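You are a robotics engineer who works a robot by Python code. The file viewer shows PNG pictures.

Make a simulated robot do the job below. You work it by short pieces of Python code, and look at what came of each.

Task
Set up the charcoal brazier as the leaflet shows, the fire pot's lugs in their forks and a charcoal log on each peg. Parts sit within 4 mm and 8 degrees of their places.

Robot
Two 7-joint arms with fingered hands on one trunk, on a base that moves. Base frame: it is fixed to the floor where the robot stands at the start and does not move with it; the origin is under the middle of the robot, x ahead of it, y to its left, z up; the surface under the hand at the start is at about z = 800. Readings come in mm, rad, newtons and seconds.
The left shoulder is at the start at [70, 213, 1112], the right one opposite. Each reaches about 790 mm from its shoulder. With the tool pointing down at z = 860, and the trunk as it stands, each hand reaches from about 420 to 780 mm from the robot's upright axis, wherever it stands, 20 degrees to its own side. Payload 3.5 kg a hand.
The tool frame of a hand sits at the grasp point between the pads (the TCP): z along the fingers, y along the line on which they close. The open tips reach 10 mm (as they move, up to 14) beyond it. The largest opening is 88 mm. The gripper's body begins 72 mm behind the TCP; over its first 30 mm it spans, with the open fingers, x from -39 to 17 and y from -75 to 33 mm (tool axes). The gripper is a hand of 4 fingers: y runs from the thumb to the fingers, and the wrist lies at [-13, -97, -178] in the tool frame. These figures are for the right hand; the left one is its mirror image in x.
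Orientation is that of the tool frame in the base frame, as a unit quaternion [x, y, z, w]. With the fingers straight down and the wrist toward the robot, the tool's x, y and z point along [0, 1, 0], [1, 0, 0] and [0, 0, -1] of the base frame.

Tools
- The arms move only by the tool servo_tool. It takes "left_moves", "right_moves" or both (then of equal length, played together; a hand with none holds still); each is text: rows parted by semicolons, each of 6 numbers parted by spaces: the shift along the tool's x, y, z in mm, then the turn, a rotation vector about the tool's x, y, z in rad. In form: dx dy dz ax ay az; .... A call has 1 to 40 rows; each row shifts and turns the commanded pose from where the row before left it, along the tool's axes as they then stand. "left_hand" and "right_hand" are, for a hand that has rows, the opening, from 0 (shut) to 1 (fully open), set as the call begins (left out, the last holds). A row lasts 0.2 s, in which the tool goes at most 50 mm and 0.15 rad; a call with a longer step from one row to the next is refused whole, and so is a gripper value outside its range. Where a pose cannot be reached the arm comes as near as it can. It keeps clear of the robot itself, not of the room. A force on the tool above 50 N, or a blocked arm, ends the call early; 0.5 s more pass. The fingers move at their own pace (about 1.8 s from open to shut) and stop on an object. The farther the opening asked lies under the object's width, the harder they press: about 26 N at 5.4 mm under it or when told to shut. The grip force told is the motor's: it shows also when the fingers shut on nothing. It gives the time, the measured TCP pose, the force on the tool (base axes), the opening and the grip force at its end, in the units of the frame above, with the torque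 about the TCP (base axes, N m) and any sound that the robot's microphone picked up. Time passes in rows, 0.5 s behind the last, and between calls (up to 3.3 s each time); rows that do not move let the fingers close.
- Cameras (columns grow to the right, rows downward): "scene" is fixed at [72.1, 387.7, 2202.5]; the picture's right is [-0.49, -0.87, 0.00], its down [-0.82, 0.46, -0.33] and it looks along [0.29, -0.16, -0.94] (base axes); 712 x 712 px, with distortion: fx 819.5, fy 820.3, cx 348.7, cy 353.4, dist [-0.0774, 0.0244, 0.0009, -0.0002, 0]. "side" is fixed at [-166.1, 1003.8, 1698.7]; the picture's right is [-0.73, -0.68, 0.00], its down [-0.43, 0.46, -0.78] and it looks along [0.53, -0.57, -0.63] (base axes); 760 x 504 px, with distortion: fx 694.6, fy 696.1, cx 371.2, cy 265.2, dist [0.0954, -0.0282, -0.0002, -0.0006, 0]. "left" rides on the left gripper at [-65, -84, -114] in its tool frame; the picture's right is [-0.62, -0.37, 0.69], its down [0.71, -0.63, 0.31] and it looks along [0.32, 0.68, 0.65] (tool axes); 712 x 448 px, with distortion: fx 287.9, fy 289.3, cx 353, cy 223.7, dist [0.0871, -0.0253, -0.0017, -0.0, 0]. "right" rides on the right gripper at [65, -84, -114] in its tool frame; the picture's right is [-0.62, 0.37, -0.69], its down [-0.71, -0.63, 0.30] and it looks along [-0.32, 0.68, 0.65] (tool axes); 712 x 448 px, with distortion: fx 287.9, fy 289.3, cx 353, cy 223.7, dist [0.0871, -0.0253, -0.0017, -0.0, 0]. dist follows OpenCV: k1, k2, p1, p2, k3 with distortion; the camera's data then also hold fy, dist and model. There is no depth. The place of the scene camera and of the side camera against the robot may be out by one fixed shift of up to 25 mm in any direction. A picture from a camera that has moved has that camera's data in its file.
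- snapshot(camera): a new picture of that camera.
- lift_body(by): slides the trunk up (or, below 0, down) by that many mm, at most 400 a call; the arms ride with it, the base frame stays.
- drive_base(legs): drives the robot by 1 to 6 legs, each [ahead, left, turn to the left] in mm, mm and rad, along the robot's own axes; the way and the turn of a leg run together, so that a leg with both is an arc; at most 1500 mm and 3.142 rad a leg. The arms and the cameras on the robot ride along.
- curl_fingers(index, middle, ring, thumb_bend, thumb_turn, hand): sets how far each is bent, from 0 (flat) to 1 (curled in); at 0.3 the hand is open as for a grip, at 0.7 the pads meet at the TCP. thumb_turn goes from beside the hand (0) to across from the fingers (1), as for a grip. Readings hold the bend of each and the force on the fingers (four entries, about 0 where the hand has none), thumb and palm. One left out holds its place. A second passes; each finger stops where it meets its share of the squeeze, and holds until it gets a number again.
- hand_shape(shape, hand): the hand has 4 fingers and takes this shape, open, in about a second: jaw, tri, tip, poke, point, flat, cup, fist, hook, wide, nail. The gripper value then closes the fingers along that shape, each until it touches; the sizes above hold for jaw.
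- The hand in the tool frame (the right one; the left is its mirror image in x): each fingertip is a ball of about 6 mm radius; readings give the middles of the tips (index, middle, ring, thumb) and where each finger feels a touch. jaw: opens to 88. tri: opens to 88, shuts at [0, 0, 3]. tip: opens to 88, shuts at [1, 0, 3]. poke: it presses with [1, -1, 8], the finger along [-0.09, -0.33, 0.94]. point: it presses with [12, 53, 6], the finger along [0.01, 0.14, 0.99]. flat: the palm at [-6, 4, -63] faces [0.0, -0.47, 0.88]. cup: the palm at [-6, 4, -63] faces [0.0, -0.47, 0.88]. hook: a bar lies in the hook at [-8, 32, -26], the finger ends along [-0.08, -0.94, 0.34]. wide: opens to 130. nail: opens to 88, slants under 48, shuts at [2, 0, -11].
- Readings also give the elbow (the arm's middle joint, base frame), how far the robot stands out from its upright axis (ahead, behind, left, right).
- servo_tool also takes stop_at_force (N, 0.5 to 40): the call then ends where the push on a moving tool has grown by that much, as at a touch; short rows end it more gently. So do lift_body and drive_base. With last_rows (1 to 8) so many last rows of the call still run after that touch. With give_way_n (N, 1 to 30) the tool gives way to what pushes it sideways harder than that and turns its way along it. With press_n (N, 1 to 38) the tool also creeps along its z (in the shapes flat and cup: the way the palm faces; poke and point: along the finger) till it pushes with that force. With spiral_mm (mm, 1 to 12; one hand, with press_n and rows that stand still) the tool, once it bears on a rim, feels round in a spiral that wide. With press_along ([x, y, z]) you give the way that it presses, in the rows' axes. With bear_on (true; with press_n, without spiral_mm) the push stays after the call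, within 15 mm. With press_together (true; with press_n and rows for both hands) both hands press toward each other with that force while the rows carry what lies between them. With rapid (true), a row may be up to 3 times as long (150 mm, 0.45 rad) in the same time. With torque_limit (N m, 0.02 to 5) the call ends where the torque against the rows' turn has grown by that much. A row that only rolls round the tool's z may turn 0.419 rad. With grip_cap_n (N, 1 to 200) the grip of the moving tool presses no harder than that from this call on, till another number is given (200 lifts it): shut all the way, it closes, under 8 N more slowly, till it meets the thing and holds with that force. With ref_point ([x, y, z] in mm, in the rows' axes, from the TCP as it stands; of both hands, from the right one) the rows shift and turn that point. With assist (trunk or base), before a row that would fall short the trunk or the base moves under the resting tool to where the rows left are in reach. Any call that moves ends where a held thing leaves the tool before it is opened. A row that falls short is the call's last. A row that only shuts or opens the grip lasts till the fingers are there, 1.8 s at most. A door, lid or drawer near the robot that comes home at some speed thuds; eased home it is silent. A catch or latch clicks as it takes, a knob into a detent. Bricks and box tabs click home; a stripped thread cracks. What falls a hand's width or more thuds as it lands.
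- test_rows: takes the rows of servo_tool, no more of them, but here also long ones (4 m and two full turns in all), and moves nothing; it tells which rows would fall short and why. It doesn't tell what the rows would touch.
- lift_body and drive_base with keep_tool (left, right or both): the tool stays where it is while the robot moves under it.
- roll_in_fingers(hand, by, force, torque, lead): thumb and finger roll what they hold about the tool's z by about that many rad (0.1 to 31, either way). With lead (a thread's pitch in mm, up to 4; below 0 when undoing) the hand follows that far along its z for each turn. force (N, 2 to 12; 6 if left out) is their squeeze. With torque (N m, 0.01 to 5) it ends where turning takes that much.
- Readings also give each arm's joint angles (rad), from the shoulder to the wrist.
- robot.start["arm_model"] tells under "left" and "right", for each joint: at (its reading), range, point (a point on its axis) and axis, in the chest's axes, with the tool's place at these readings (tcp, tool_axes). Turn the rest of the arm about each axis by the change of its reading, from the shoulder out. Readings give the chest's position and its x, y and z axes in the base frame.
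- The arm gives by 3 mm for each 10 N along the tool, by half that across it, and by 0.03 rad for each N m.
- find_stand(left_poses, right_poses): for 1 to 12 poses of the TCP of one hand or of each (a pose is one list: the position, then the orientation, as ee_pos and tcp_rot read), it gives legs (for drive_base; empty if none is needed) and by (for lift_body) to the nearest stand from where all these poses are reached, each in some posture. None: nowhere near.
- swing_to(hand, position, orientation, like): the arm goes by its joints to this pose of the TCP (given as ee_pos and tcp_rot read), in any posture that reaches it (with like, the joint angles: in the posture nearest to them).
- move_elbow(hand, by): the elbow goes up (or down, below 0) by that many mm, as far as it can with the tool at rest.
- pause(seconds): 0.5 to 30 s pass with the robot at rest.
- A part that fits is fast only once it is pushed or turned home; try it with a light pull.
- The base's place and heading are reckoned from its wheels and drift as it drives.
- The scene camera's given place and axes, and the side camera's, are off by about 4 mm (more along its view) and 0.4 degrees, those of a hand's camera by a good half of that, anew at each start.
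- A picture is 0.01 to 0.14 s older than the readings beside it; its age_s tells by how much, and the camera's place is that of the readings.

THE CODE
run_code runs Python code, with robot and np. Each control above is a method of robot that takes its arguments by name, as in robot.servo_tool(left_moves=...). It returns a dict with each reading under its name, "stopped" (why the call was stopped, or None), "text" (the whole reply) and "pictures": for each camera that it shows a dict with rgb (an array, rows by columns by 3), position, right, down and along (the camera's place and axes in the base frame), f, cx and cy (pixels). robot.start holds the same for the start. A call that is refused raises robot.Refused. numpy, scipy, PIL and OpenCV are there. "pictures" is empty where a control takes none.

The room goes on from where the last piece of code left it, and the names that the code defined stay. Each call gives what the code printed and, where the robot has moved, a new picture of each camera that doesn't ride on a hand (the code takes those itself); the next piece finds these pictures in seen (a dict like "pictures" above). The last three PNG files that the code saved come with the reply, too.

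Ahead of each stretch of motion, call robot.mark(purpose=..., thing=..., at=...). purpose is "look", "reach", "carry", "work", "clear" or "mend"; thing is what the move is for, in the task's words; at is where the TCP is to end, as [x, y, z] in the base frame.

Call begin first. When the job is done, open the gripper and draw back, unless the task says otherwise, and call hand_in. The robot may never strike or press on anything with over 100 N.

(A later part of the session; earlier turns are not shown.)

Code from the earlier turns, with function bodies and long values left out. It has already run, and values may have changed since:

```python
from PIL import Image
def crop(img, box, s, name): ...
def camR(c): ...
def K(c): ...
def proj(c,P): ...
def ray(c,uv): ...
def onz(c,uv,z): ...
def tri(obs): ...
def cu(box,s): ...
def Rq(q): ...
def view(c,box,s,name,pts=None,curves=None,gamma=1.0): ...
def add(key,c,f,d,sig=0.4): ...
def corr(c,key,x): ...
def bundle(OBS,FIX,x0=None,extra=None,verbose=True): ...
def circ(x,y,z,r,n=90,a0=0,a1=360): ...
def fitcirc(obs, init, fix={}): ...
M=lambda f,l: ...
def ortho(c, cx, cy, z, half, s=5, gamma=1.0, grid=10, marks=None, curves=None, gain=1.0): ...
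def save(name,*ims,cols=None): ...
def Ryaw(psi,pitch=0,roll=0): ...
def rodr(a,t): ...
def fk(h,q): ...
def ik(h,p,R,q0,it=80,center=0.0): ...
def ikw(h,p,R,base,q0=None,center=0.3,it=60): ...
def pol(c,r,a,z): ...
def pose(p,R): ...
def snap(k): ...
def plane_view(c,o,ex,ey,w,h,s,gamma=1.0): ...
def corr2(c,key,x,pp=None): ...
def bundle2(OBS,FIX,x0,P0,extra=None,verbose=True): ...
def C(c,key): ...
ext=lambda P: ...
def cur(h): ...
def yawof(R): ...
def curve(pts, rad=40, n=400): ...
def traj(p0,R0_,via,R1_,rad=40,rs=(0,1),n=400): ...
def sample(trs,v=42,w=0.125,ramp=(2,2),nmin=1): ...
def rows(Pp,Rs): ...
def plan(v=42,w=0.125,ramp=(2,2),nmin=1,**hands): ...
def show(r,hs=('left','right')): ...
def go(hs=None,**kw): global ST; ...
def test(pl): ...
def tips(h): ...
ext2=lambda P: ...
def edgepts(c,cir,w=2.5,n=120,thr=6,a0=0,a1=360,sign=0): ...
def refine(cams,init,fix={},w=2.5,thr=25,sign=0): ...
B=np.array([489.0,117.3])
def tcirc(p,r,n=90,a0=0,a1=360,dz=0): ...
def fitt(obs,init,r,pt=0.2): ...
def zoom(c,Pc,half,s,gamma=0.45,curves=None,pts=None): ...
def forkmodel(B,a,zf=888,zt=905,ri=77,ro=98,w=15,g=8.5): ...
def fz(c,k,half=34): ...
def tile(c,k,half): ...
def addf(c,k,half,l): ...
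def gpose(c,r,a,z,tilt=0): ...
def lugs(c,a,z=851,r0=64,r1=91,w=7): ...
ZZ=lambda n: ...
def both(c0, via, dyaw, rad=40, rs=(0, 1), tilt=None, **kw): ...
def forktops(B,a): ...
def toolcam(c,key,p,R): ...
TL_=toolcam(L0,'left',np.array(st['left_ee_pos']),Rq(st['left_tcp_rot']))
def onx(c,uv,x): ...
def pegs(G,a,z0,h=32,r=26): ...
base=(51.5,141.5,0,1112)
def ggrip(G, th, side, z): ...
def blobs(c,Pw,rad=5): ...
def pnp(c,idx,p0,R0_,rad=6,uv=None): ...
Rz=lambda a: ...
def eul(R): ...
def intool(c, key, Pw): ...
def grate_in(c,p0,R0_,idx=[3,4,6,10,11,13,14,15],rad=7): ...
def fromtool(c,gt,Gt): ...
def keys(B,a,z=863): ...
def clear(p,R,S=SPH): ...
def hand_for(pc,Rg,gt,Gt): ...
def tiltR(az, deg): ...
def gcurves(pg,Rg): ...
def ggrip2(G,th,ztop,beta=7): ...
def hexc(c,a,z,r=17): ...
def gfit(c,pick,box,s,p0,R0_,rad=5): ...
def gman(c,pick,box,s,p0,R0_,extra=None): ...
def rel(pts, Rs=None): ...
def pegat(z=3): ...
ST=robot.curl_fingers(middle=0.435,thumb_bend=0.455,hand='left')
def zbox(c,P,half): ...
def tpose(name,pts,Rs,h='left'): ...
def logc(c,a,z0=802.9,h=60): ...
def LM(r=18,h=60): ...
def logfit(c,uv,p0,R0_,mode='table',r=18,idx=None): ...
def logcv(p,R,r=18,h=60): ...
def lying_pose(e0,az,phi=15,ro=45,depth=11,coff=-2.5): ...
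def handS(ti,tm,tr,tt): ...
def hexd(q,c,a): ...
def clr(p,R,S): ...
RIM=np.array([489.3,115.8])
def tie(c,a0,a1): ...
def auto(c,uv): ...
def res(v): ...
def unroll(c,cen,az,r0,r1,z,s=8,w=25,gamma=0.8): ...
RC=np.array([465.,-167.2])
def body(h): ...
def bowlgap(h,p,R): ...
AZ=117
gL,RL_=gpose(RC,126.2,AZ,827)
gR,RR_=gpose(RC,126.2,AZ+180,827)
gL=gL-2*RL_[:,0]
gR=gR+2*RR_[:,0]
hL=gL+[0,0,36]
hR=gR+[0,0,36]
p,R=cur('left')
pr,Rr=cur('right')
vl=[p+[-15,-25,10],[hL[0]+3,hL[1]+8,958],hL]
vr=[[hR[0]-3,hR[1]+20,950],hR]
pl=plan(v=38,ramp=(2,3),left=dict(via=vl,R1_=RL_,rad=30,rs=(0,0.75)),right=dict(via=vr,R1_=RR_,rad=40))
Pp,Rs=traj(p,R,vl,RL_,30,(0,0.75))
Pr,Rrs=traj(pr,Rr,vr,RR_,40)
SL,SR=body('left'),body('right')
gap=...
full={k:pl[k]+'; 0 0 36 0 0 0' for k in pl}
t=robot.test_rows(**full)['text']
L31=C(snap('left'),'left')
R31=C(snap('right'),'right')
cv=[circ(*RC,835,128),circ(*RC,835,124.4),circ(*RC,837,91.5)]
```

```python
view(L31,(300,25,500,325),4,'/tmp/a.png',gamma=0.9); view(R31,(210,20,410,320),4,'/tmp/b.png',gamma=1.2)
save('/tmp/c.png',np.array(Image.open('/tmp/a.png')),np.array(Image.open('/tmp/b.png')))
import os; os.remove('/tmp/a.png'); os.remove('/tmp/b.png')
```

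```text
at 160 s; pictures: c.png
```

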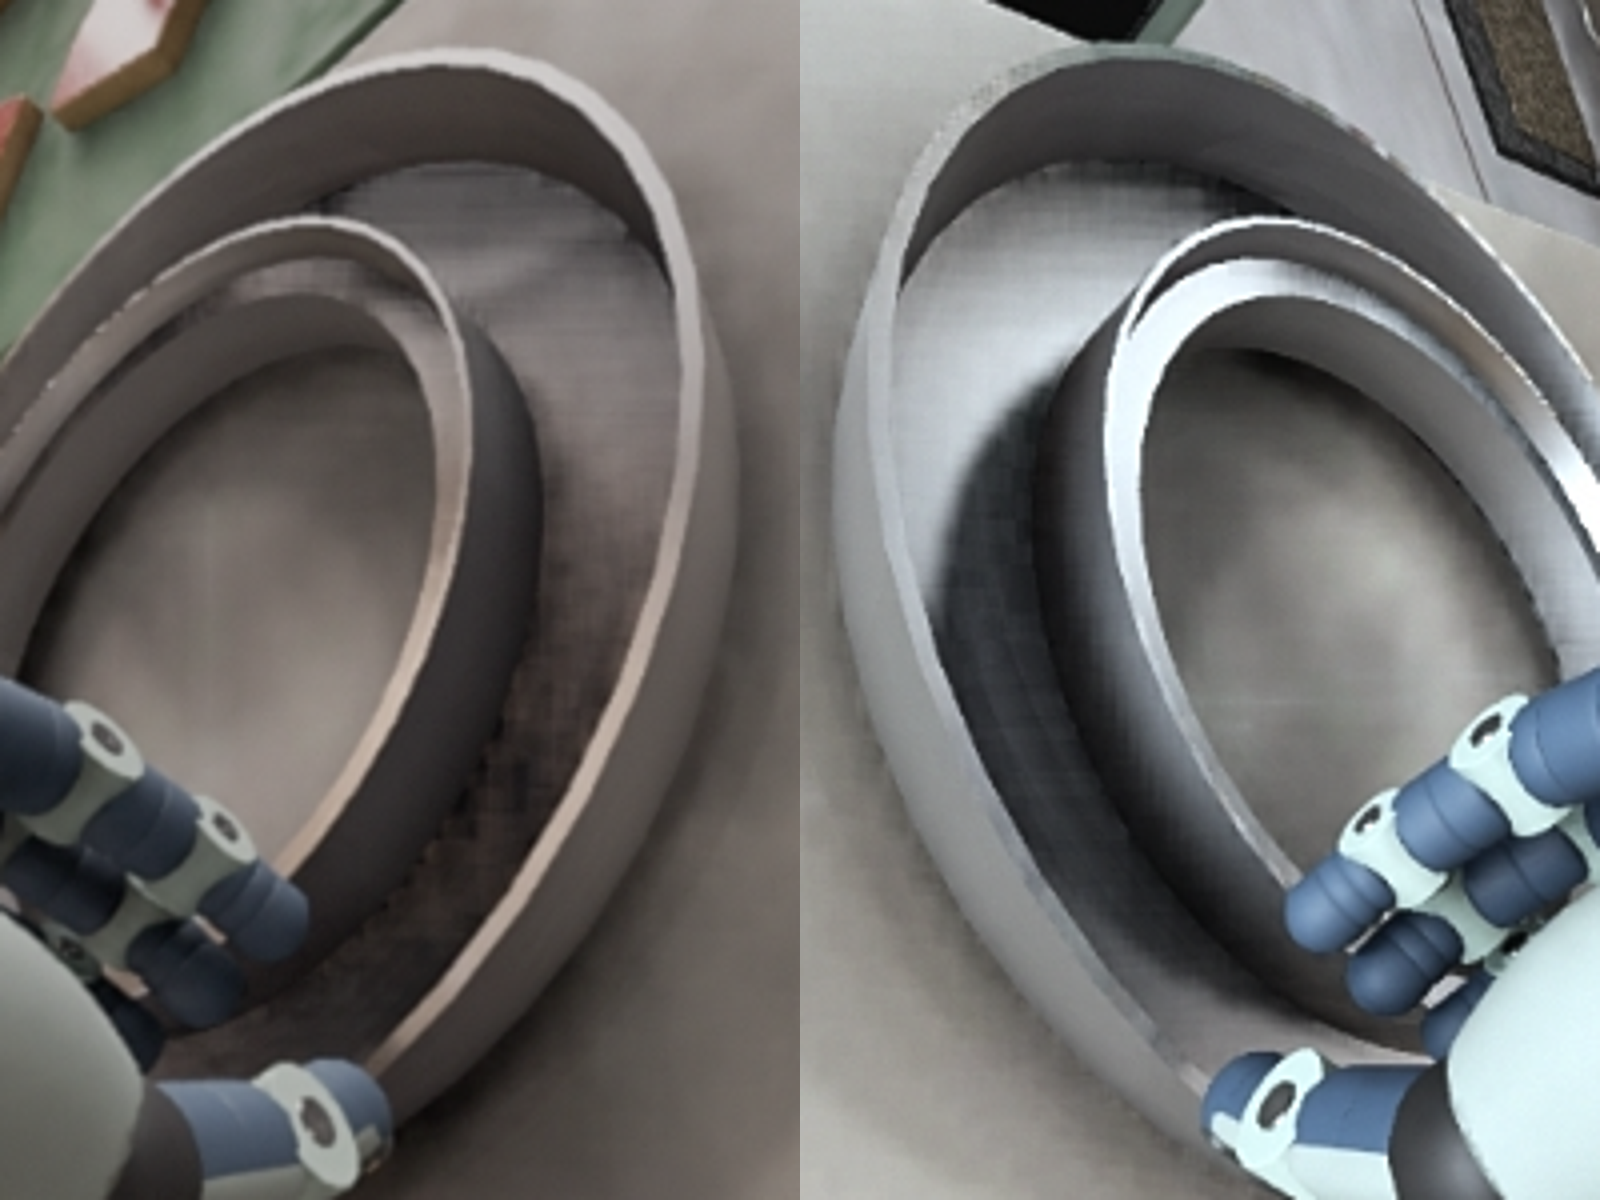

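```python
fl=cu((300,25),4); fr0=cu((210,20),4); fr=lambda u,v: fr0(u-800,v)
uL=M(fl,[(100,250),(200,165),(310,96),(440,64),(540,85),(610,145),(660,235),(680,340),(676,470),(650,570),(610,700),(555,820),(490,920),(420,1005),(368,1060)])
uR=M(fr,[(1500,272),(1400,172),(1280,96),(1160,61),(1060,75),(980,120),(920,210),(892,320),(890,450),(908,560),(945,670),(1000,810),(1070,920),(1140,1010),(1200,1072)])
print('joint',fitcirc([(L31,uL),(R31,uR)],[*RC,835,124.5]))
for h,c,u in(('left',L31,uL),('right',R31,uR)):
    for fix in({3:124.6},{2:835.5}):
        ci,e=fitcirc([(c,u)],[*RC,835,124.5],fix)
        Tp=c['position']-cur(h)[1]@(TL_['position']*[1 if h=='left' else -1,1,1])
        print(h,ci.round(1),round(e,2),'TCP radius',np.hypot(*(cur(h)[0][:2]-ci[:2])).round(1),'by camera',np.hypot(*(Tp[:2]-ci[:2])).round(1),'above top',(cur(h)[0][2]-ci[2]).round(1))
uF=M(fl,[(350,185),(440,160),(540,172),(620,215)]); uFr=M(fr,[(1250,185),(1160,160),(1050,168),(960,210)])
print('trough floor',fitcirc([(L31,uF),(R31,uFr)],[*RC,812,123],{0:RC[0],1:RC[1]}))
uO=M(fl,[(738,440),(725,580),(690,720),(630,850),(560,965),(480,1060)]); uOr=M(fr,[(835,440),(840,580),(875,720),(930,850),(1000,965),(1080,1060)])
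for z in(803,806,809): print('outer bottom',fitcirc([(L31,uO),(R31,uOr)],[*RC,z,126],{2:z}))
uH=M(fl,[(100,500),(200,400),(280,355),(350,345)]); uHr=M(fr,[(1250,349),(1350,378),(1430,450),(1500,545)])
for z in(803,806,809): print('hole bottom',fitcirc([(L31,uH),(R31,uHr)],[*RC,z,79],{0:RC[0],1:RC[1],2:z}))
```

```text
joint (array([ 465.72, -170.18,  835.1 ,  125.09]), np.float64(0.699088775025002))
left [ 464.6 -169.2  836.7  124.6] 0.44 TCP radius 126.2 by camera 126.3 above top 25.6
left [ 465.9 -170.5  835.5  125.7] 0.44 TCP radius 128.0 by camera 128.1 above top 26.8
right [ 466.  -170.7  835.1  124.6] 0.41 TCP radius 121.5 by camera 123.7 above top 27.4
right [ 466.1 -171.3  835.5  124.3] 0.41 TCP radius 120.9 by camera 123.1 above top 27.0
trough floor (array([ 465.  , -167.2 ,  813.12,  121.81]), np.float64(1.2949409410333315))
outer bottom (array([ 465.03, -170.65,  803.  ,  119.15]), np.float64(1.229122702136436))
outer bottom (array([ 465.59, -170.31,  806.  ,  120.98]), np.float64(0.9400048769366828))
outer bottom (array([ 466.17, -169.96,  809.  ,  122.82]), np.float64(0.6797336097788225))
hole bottom (array([ 465.  , -167.2 ,  803.  ,   87.08]), np.float64(2.5794709568705096))
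hole bottom (array([ 465.  , -167.2 ,  806.  ,   84.26]), np.float64(2.289532364068503))
hole bottom (array([ 465.  , -167.2 ,  809.  ,   81.81]), np.float64(2.258858048244446))
at 160 s; pictures: none, as the robot has not moved
```

```python
lm='0 1 5 0 0 0; 0 0.5 10 0 0 0; 0 0 10 0 0 0; 0 0 7 0 0 0; 0 0 3 0 0 0'
rm='0 -1.7 5 0 0 0; 0 -1 10 0 0 0; 0 0 10 0 0 0; 0 0 7 0 0 0; 0 0 3 0 0 0'
go(left_moves=lm,right_moves=rm,stop_at_force=4)
if ST['stopped'] is None:
    go(left_moves=ZZ(3),right_moves=ZZ(3),left_hand=0,right_hand=0,grip_cap_n=18)
L32=C(snap('left'),'left'); R32=C(snap('right'),'right')
RC=np.array([465.5,-170.2]); cv=[circ(*RC,835.3,128.5),circ(*RC,835.3,125)]
view(L32,(180,0,560,400),2.5,'/tmp/a.png',gamma=0.8,curves=cv); a=np.array(Image.open('/tmp/a.png'))
view(R32,(150,0,530,400),2.5,'/tmp/a.png',gamma=1.0,curves=cv); b=np.array(Image.open('/tmp/a.png')); save('/tmp/a.png',a,b)
```

```text
t 162.2 stopped: None
  left [405.7 -57.4 828.3] yaw -63.2 z-axis [-0.   -0.01 -1.  ] F [-0.5, 0.6, -0.8] M [-0.01, -0.02, -0.03] w 17.0 gf 0.0 ff [0.0, 0.0, 0.0, 0.1, 0.0, 0.1]
    tips [[-5.3, 14.1, 3.8], [9.2, 15.3, 2.5], [22.3, 14.5, -0.7], [-0.6, -14.4, 2.0]] q [1.957, -0.281, 1.016, 1.751, 0.464, 0.271, -0.656]
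  right [ 522.4 -283.4  828. ] yaw 116.7 z-axis [ 0.    0.01 -1.  ] F [1.7, -0.5, 0.7] M [0.05, 0.01, 0.0] w 17.4 gf 0.1 ff [0.0, 1.4, 0.0, 0.1, 0.0, 0.0]
    tips [[5.7, 13.3, 2.6], [-8.8, 14.5, 3.1], [-22.7, 14.9, -0.2], [0.5, -15.9, 2.1]] q [1.913, 0.705, 0.089, 0.956, -0.133, -1.452, -2.473]
  > right_touch: [-, [-9.2, 34.6, -7.5], -, -]
  > left joints allow a turn about the tool's z of: [1.396, -0.349]
  > right joints allow a turn about the tool's z of: [6.283, -1.571]
t 164.2 stopped: None
  left [406.  -57.4 828.3] yaw -63.2 z-axis [ 0.   -0.01 -1.  ] F [2.6, -4.0, 0.4] M [-0.08, -0.06, -0.06] w 1.9 gf 18.2 ff [9.2, 5.7, 2.3, 0.0, 13.8, 0.0]
    tips [[-4.7, 8.3, 3.5], [10.1, 7.3, 2.5], [23.1, 7.1, -0.1], [0.1, -2.9, 1.4]] q [1.957, -0.279, 1.016, 1.751, 0.461, 0.271, -0.66]
  right [ 522.  -280.7  827.5] yaw 116.9 z-axis [ 0.    0.01 -1.  ] F [-2.7, 1.7, 0.4] M [0.02, 0.02, 0.08] w 0.0 gf 17.6 ff [11.1, 6.7, 2.9, 0.0, 16.5, 0.0]
    tips [[1.5, 5.2, 3.1], [-8.9, 6.0, 2.7], [-24.4, 5.6, -0.1], [-1.3, -4.9, 2.4]] q [1.913, 0.703, 0.087, 0.962, -0.134, -1.45, -2.475]
  > left_mean force: [1.03, -1.81, 0.23]
  > left_touch: [[-5.7, 3.6, 4.0], [10.3, 4.3, 3.8], [25.0, 2.5, 0.8], [0.0, 1.3, 0.3]]
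  > right_mean force: [-1.15, 1.85, 0.24]
  > right_touch: [[1.6, 2.6, 4.4], [-7.6, 2.5, 4.1], [-24.2, 2.0, 1.3], [-0.7, -2.3, 0.9]]
  > left joints allow a turn about the tool's z of: [1.396, -0.349]
  > right joints allow a turn about the tool's z of: [6.283, -1.571]
at 164 s; pictures: scene, side, a.png
```

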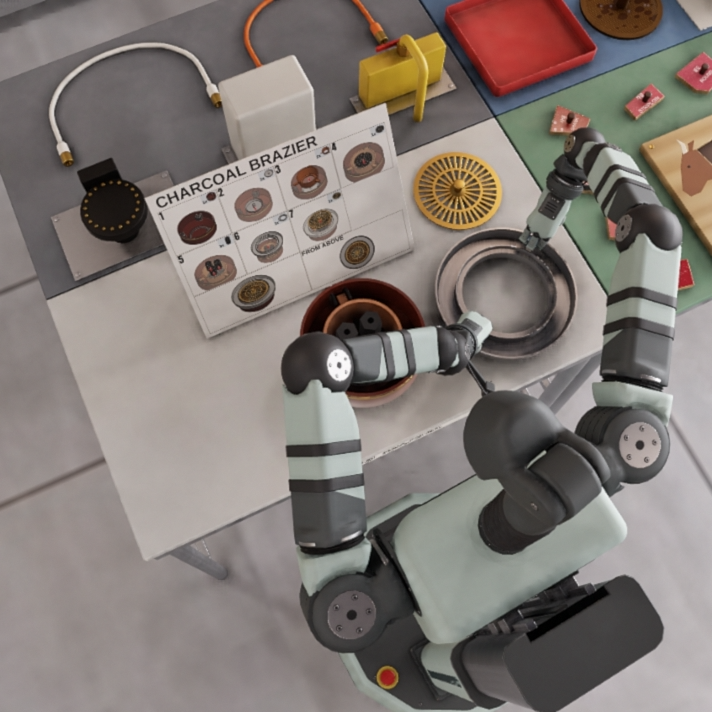

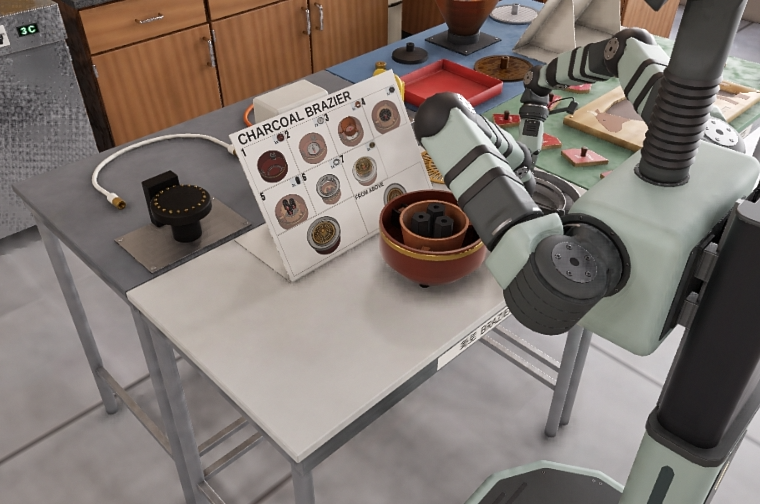

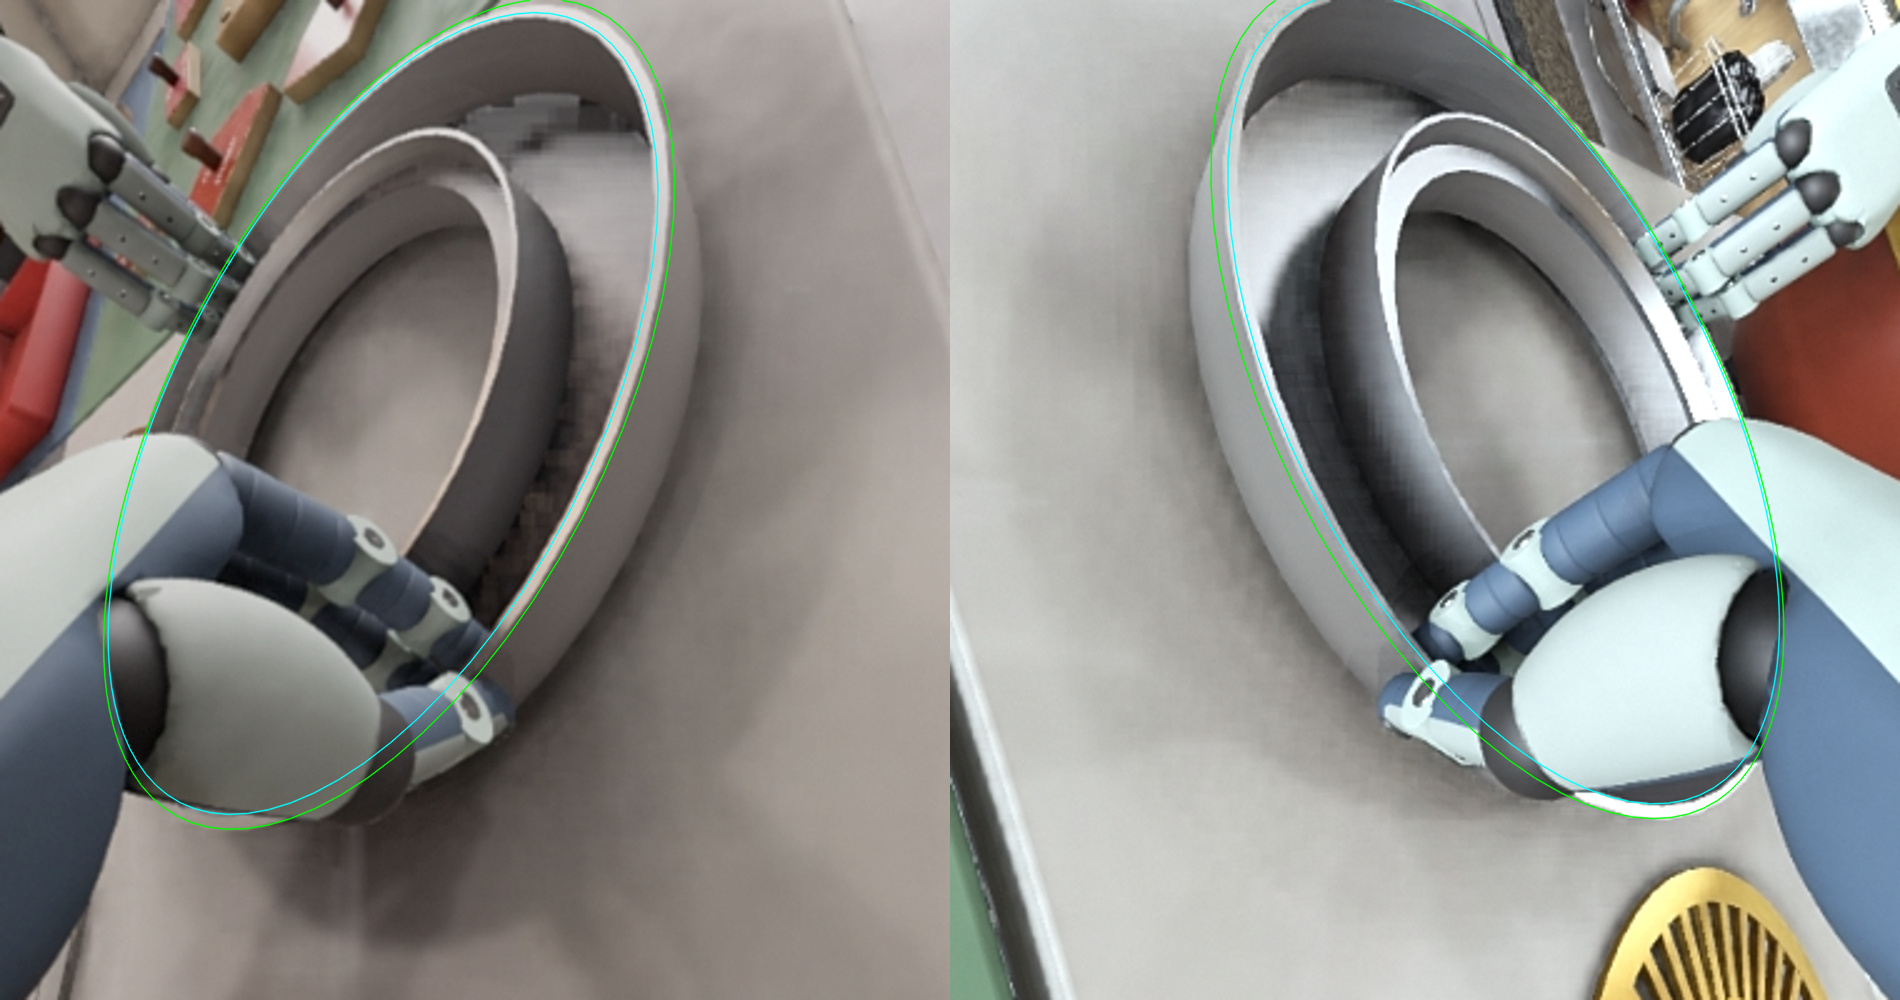

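```python
robot.mark(purpose='carry',thing='steel ring',at=[float(x) for x in pol(B,126,100,940)])
lm='0 0.7 -2 0 0 0; 0 0.5 -5 0 0 0; 0 0 -6 0 0 0; 0 0 -3 0 0 0; '+ZZ(2)
rm='0 0.3 -2 0 0 0; 0 0 -5 0 0 0; 0 0 -6 0 0 0; 0 0 -3 0 0 0; '+ZZ(2)
go(left_moves=lm,right_moves=rm)
L33=C(snap('left'),'left'); R33=C(snap('right'),'right')
cv=[circ(*RC,851,128.5),circ(*RC,851,125)]
view(L33,(180,0,560,400),2.5,'/tmp/a.png',gamma=0.8,curves=cv); a=np.array(Image.open('/tmp/a.png'))
view(R33,(150,0,530,400),2.5,'/tmp/a.png',gamma=1.0,curves=cv); b=np.array(Image.open('/tmp/a.png')); save('/tmp/a.png',a,b)
```

```text
t 165.6 stopped: None
  left [406.6 -58.8 843.4] yaw -63.2 z-axis [ 0.   -0.01 -1.  ] F [1.1, -1.3, -2.0] M [-0.05, -0.04, -0.08] w 2.0 gf 18.0 ff [8.7, 5.3, 1.7, 0.0, 14.8, 0.0]
    tips [[-4.9, 6.3, 2.7], [10.1, 7.3, 2.5], [21.8, 6.3, -0.9], [0.1, -2.9, 1.4]] q [1.998, -0.265, 1.047, 1.766, 0.48, 0.241, -0.641]
  right [ 521.7 -280.6  844.2] yaw 116.8 z-axis [ 0.    0.01 -1.  ] F [-0.7, 0.9, -0.8] M [0.05, 0.04, 0.06] w 0.0 gf 17.7 ff [10.8, 6.3, 1.9, 0.0, 17.3, 0.1]
    tips [[1.5, 5.2, 3.1], [-8.9, 6.0, 2.7], [-23.0, 6.3, 0.8], [-1.3, -4.9, 2.4]] q [1.976, 0.7, 0.056, 0.998, -0.134, -1.459, -2.464]
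  > left_mean force: [0.91, -1.32, -1.3]
  > left_touch: [[-5.0, 3.6, 3.8], [9.6, 3.1, 4.0], [24.9, 4.0, -0.5], [-0.2, -0.1, 1.2]]
  > right_mean force: [-0.98, 0.9, -1.54]
  > right_touch: [[2.8, 1.6, 4.3], [-8.0, 1.3, 3.8], [-23.5, 1.6, 1.0], [-1.0, -1.9, 1.9]]
  > left joints allow a turn about the tool's z of: [1.222, -0.349]
  > right joints allow a turn about the tool's z of: [6.283, -1.571]
at 166 s; pictures: scene, side, a.png
```

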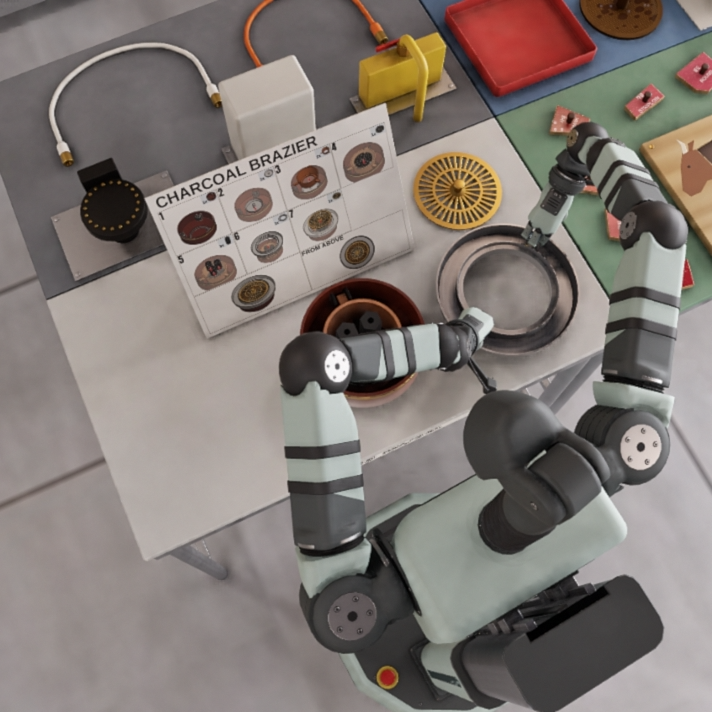

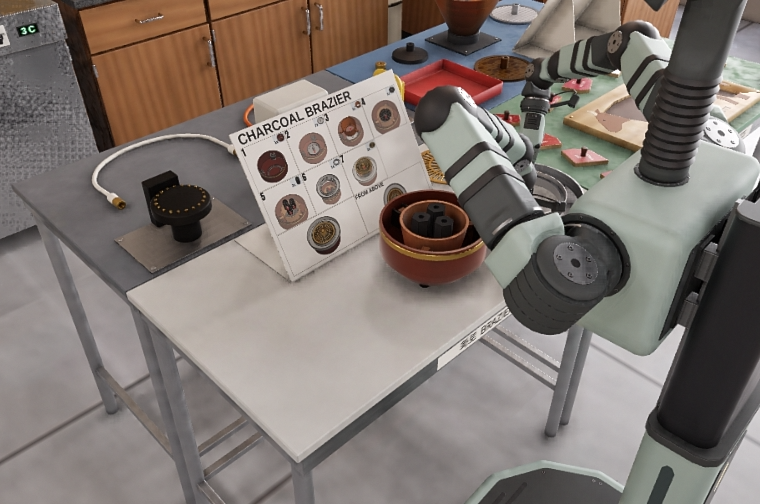

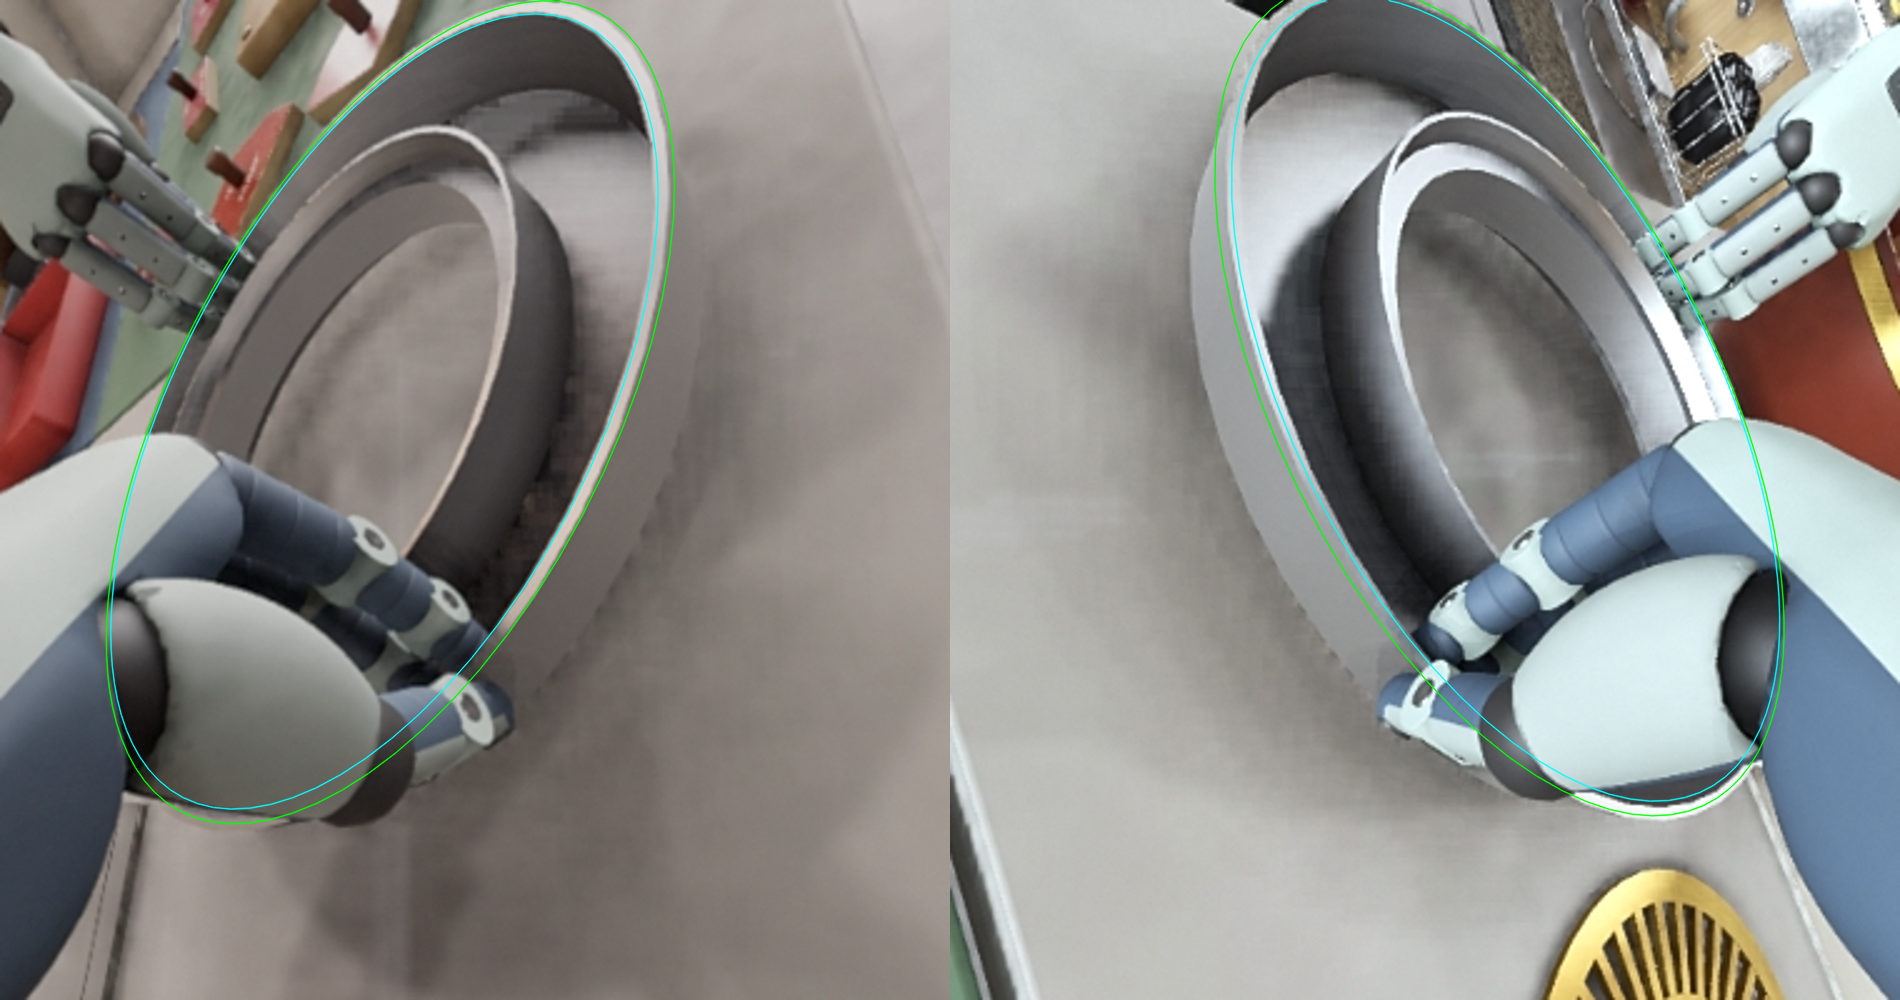

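```python
c0=np.array([465.3,-169.6,818.6]); BT=np.array([489.0,116.6])
via=[[466,-160,950],[BT[0],BT[1],950],[BT[0],BT[1],925]]
pl=both(c0,via,-17,rad=24,v=30,ramp=(3,3),rs=(0.2,0.9))
Pp,Rs=traj(c0,np.eye(3),via,np.eye(3),24)
r=np.hypot(*(Pp[:,:2]-B).T); print('lowest bottom while overlapping',Pp[(r<128.5+106+5)&(r>12),2].min())
t=robot.test_rows(**pl)['text']; print(len(pl['left_moves'].split(';')),t)
if t.startswith('every') and Pp[(r<128.5+106+5)&(r>12),2].min()>938:
    go(**pl)
    L34=C(snap('left'),'left'); R34=C(snap('right'),'right'); Sc=C(snap('scene'),'scene'); Sd=C(snap('side'),'side')
    cv=[circ(*BT,957.5,128.5),circ(*BT,957.5,125),circ(*RIM,917,60.7),circ(*B,916.8,104.4)]
    view(L34,(180,0,560,400),2.5,'/tmp/a.png',gamma=0.7,curves=cv); a=np.array(Image.open('/tmp/a.png'))
    view(R34,(150,0,530,400),2.5,'/tmp/a.png',gamma=0.8,curves=cv); b=np.array(Image.open('/tmp/a.png')); save('/tmp/a.png',a,b)
    save('/tmp/b.png',zoom(Sc,[*BT,940],90,5,0.7,curves=cv),zoom(Sd,[*BT,920],90,5,0.7,curves=cv))
```

```text
lowest bottom while overlapping 947.7230022959953
18 every row is in reach
left fingertips at the last pose, as now bent (base frame): [[462.0, 233.0, 948.0], [477.0, 235.0, 948.0], [490.0, 238.0, 952.0], [465.0, 244.0, 950.0]]
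right fingertips at the last pose, as now bent (base frame): [[507.0, -2.0, 947.0], [518.0, 0.0, 947.0], [531.0, 3.0, 950.0], [512.0, -12.0, 948.0]]
t 170.2 stopped: None
  left [465.7 241.3 951.3] yaw -80.2 z-axis [ 0. -0. -1.] F [1.4, -0.6, -1.8] M [-0.07, -0.01, -0.03] w 1.8 gf 17.8 ff [8.5, 4.9, 0.6, 0.1, 14.1, 0.0]
    tips [[-4.9, 6.3, 2.7], [8.6, 7.6, 2.4], [22.9, 7.2, -0.8], [-0.3, -3.4, 2.6]] q [2.309, 0.778, 0.859, 2.101, 0.49, -0.398, -1.499]
  right [510.7  -5.1 950.3] yaw 100.2 z-axis [-0. -0. -1.] F [0.1, -0.1, -1.4] M [0.08, 0.02, 0.04] w 0.0 gf 17.7 ff [10.6, 5.8, 1.1, 0.0, 17.7, 0.0]
    tips [[2.3, 4.0, 3.1], [-9.2, 4.2, 2.6], [-24.0, 6.3, 0.3], [-1.3, -5.7, 2.0]] q [2.393, 0.55, 0.436, 1.763, 0.082, -0.866, -1.784]
  > left_touch: [[-4.8, 3.8, 3.1], [8.6, 2.6, 4.3], [23.7, 1.9, 0.9], [-0.3, 0.3, 0.7]]
  > right_touch: [[2.1, 0.7, 4.6], [-9.6, 2.3, 3.9], [-24.5, 2.1, 1.5], [-1.1, -1.6, 1.7]]
  > left joints allow a turn about the tool's z of: [2.094, -3.491]
  > right joints allow a turn about the tool's z of: [4.014, -1.92]
at 170 s; pictures: scene, side, a.png, z.png, b.png
```

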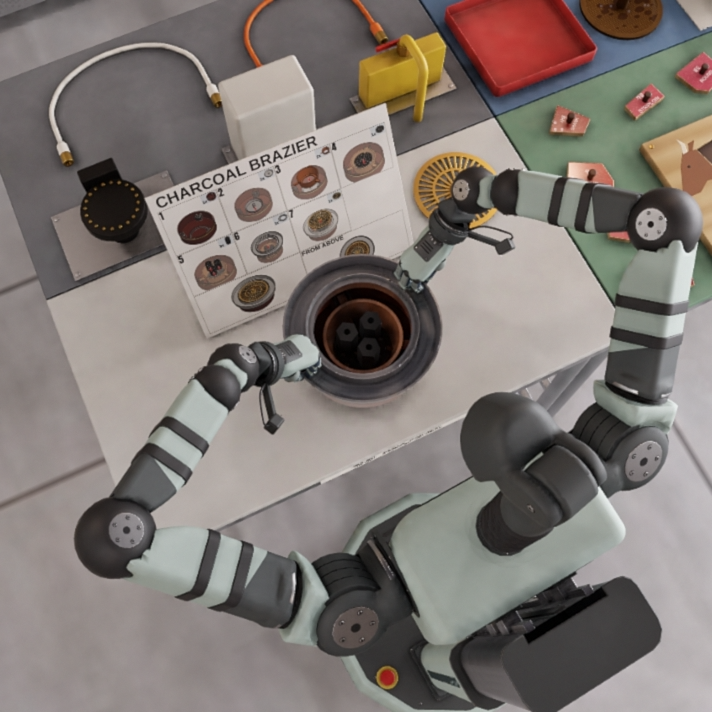

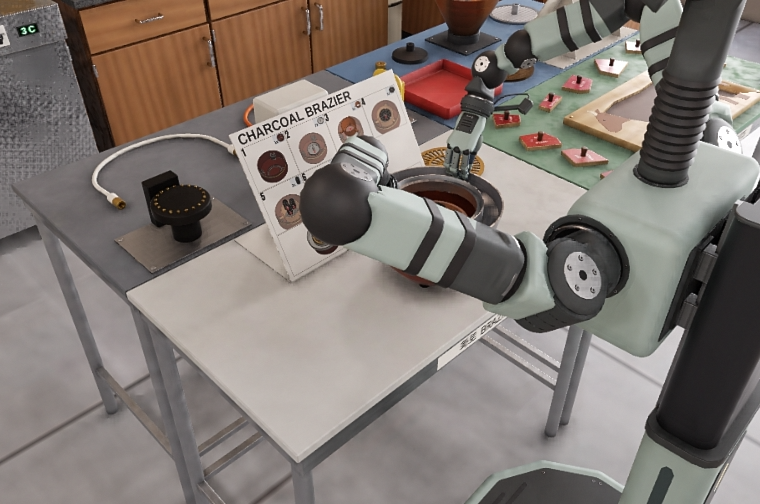

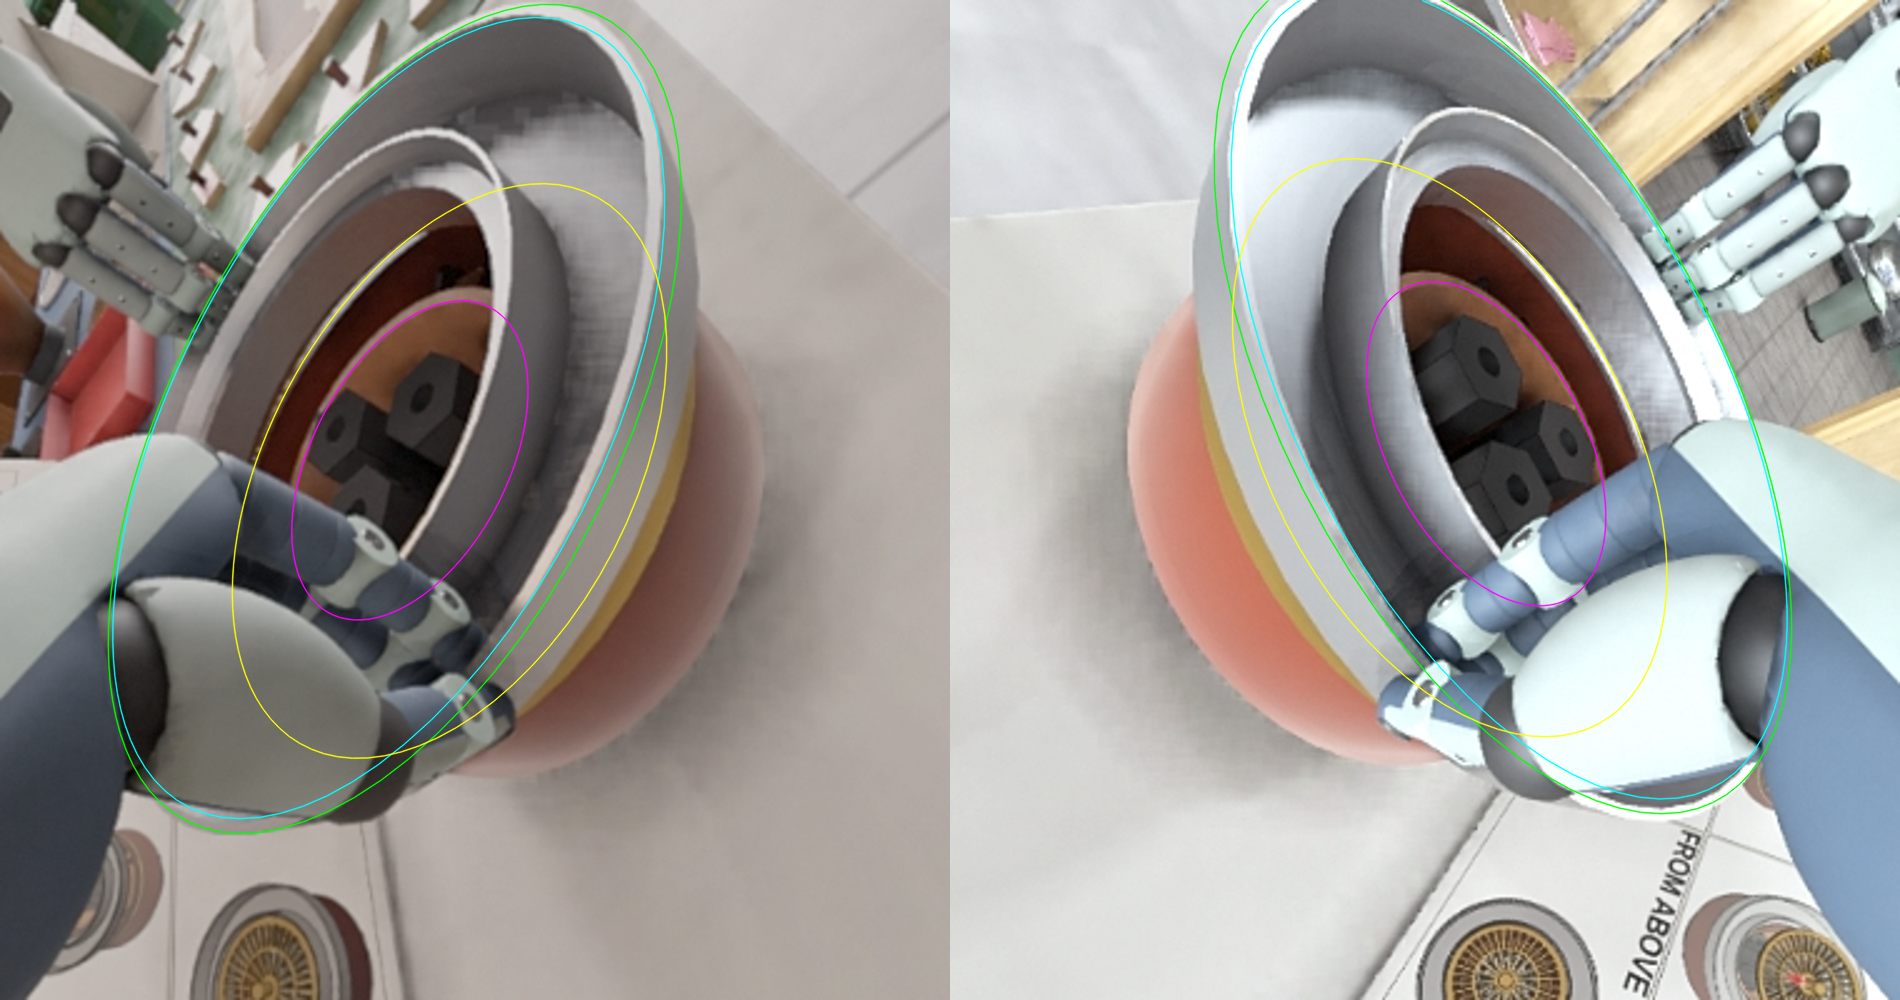

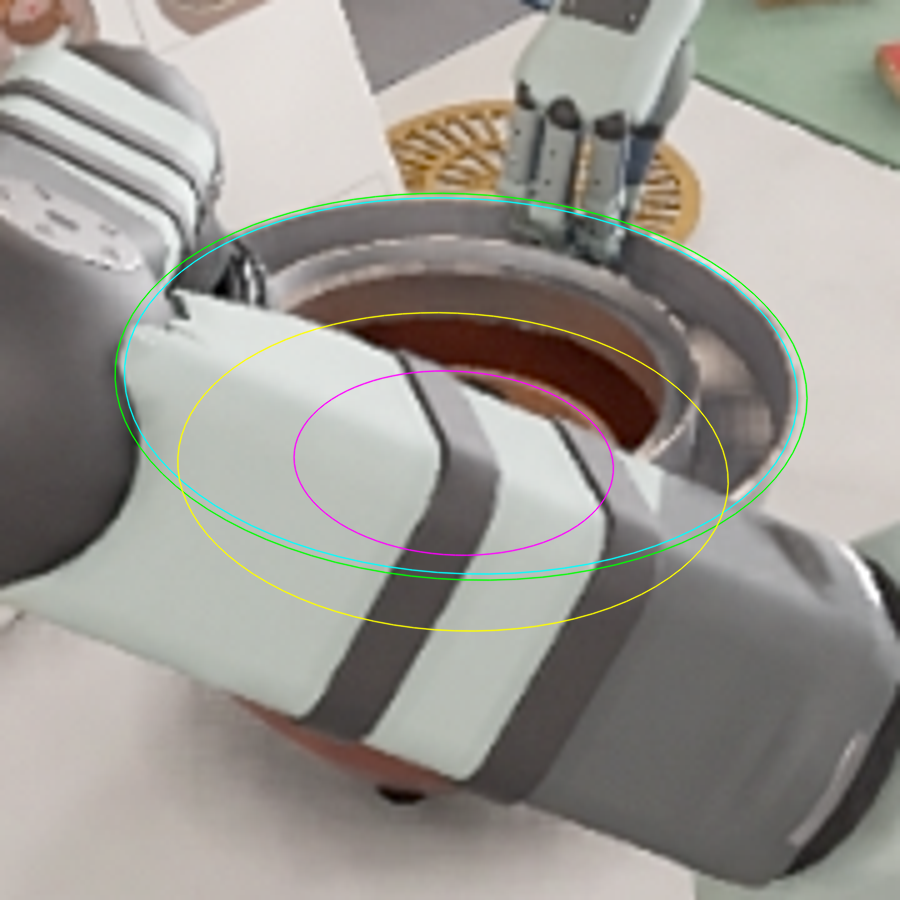

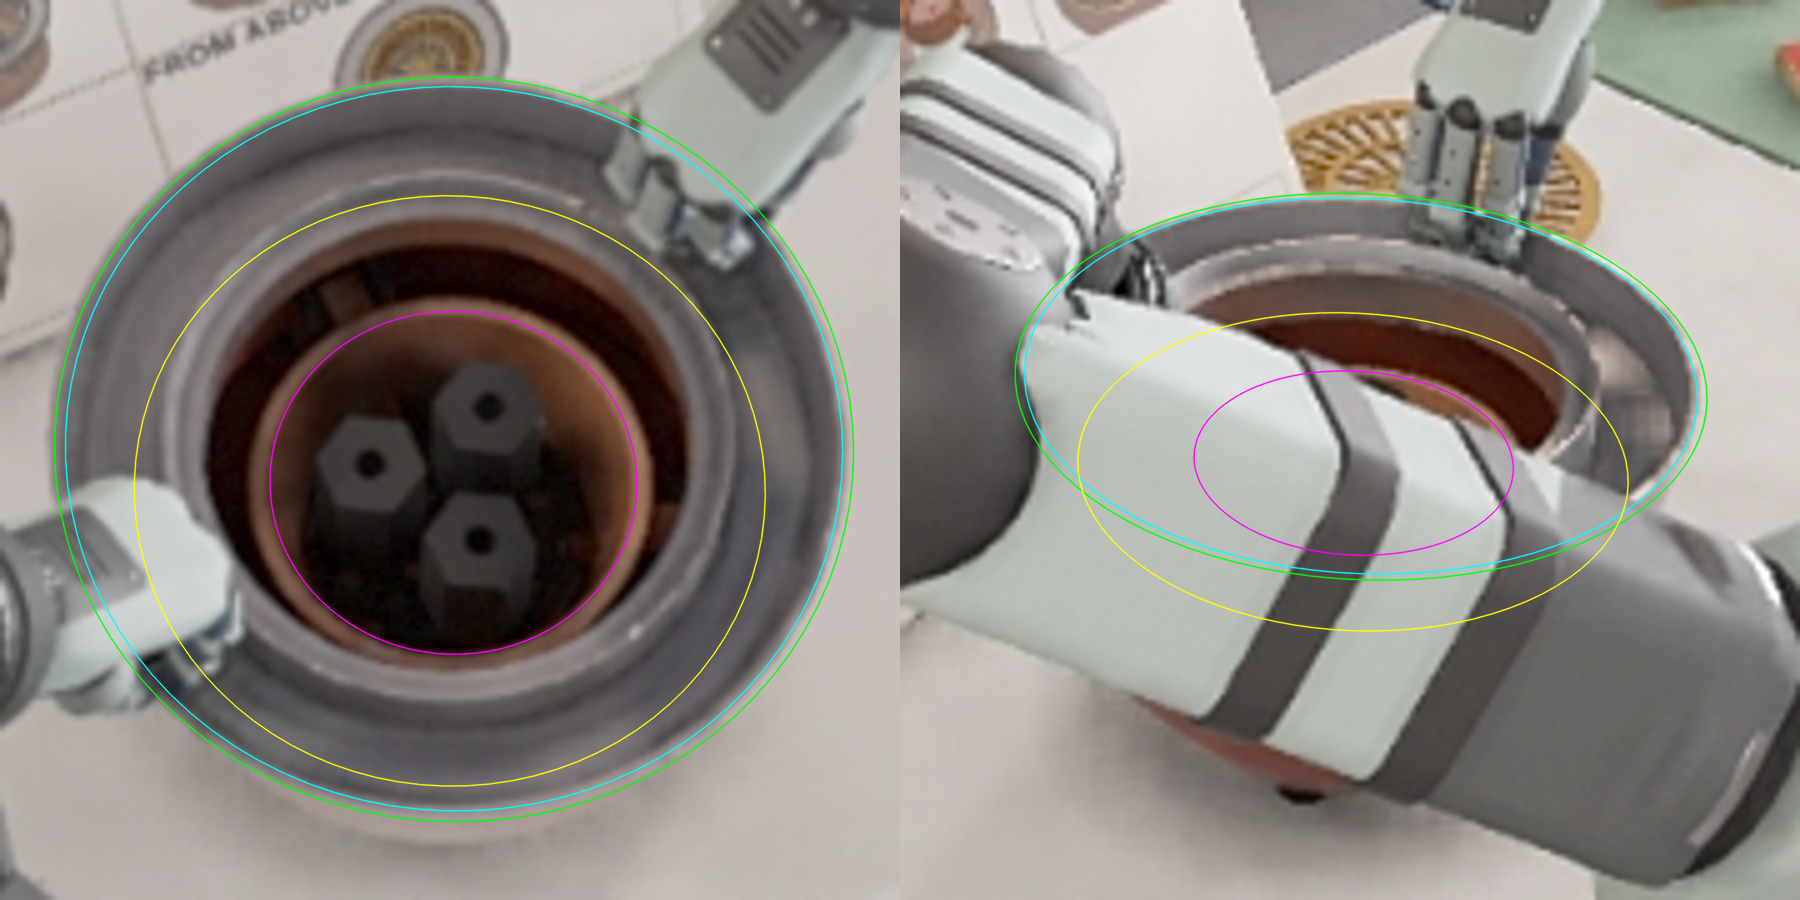

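```python
import inspect
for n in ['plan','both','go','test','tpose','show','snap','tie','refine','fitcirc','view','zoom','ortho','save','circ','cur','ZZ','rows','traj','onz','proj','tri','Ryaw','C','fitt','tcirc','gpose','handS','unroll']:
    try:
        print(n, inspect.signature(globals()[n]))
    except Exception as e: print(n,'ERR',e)
print(cur('left'),cur('right'))
print(ST.keys() if hasattr(ST,'keys') else type(ST))
Le=snap('left');Re=snap('right');Se=snap('scene');Sf=snap('side')
from PIL import Image
save('a.png',view(Le,(0,0,712,448),1.6),view(Re,(0,0,712,448),1.6)) if False else None
print(type(Le), Le.keys() if hasattr(Le,'keys') else dir(Le))
```

```text
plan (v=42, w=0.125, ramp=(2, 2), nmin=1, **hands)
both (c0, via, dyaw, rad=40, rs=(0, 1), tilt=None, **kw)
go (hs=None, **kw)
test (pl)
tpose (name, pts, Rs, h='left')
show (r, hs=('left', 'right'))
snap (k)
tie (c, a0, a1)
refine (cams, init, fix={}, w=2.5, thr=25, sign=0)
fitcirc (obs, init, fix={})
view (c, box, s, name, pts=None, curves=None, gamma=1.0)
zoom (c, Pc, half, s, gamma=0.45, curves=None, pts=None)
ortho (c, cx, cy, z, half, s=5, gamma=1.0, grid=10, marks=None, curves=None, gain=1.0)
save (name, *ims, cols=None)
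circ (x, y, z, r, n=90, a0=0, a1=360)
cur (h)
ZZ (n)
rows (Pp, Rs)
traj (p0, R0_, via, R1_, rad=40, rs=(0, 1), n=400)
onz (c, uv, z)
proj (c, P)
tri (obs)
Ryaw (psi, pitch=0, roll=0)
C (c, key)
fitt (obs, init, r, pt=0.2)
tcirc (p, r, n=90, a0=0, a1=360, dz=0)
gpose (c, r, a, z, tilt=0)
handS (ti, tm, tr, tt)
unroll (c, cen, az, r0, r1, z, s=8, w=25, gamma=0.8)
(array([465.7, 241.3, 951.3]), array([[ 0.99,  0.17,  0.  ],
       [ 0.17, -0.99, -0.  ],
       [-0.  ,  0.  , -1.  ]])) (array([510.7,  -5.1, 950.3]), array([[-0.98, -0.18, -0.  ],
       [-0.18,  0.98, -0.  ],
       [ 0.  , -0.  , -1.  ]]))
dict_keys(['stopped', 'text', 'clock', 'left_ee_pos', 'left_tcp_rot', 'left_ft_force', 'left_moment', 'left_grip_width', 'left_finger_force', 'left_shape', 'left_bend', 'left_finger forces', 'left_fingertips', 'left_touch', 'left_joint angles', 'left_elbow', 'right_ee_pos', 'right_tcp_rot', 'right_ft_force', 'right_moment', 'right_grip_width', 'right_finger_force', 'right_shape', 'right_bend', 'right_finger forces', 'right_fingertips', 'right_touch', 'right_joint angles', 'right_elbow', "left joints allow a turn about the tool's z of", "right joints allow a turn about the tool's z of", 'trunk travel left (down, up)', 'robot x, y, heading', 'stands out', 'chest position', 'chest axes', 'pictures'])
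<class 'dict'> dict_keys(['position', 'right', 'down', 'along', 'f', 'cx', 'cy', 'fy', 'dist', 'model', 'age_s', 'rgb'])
at 170 s; pictures: none, as the robot has not moved
```

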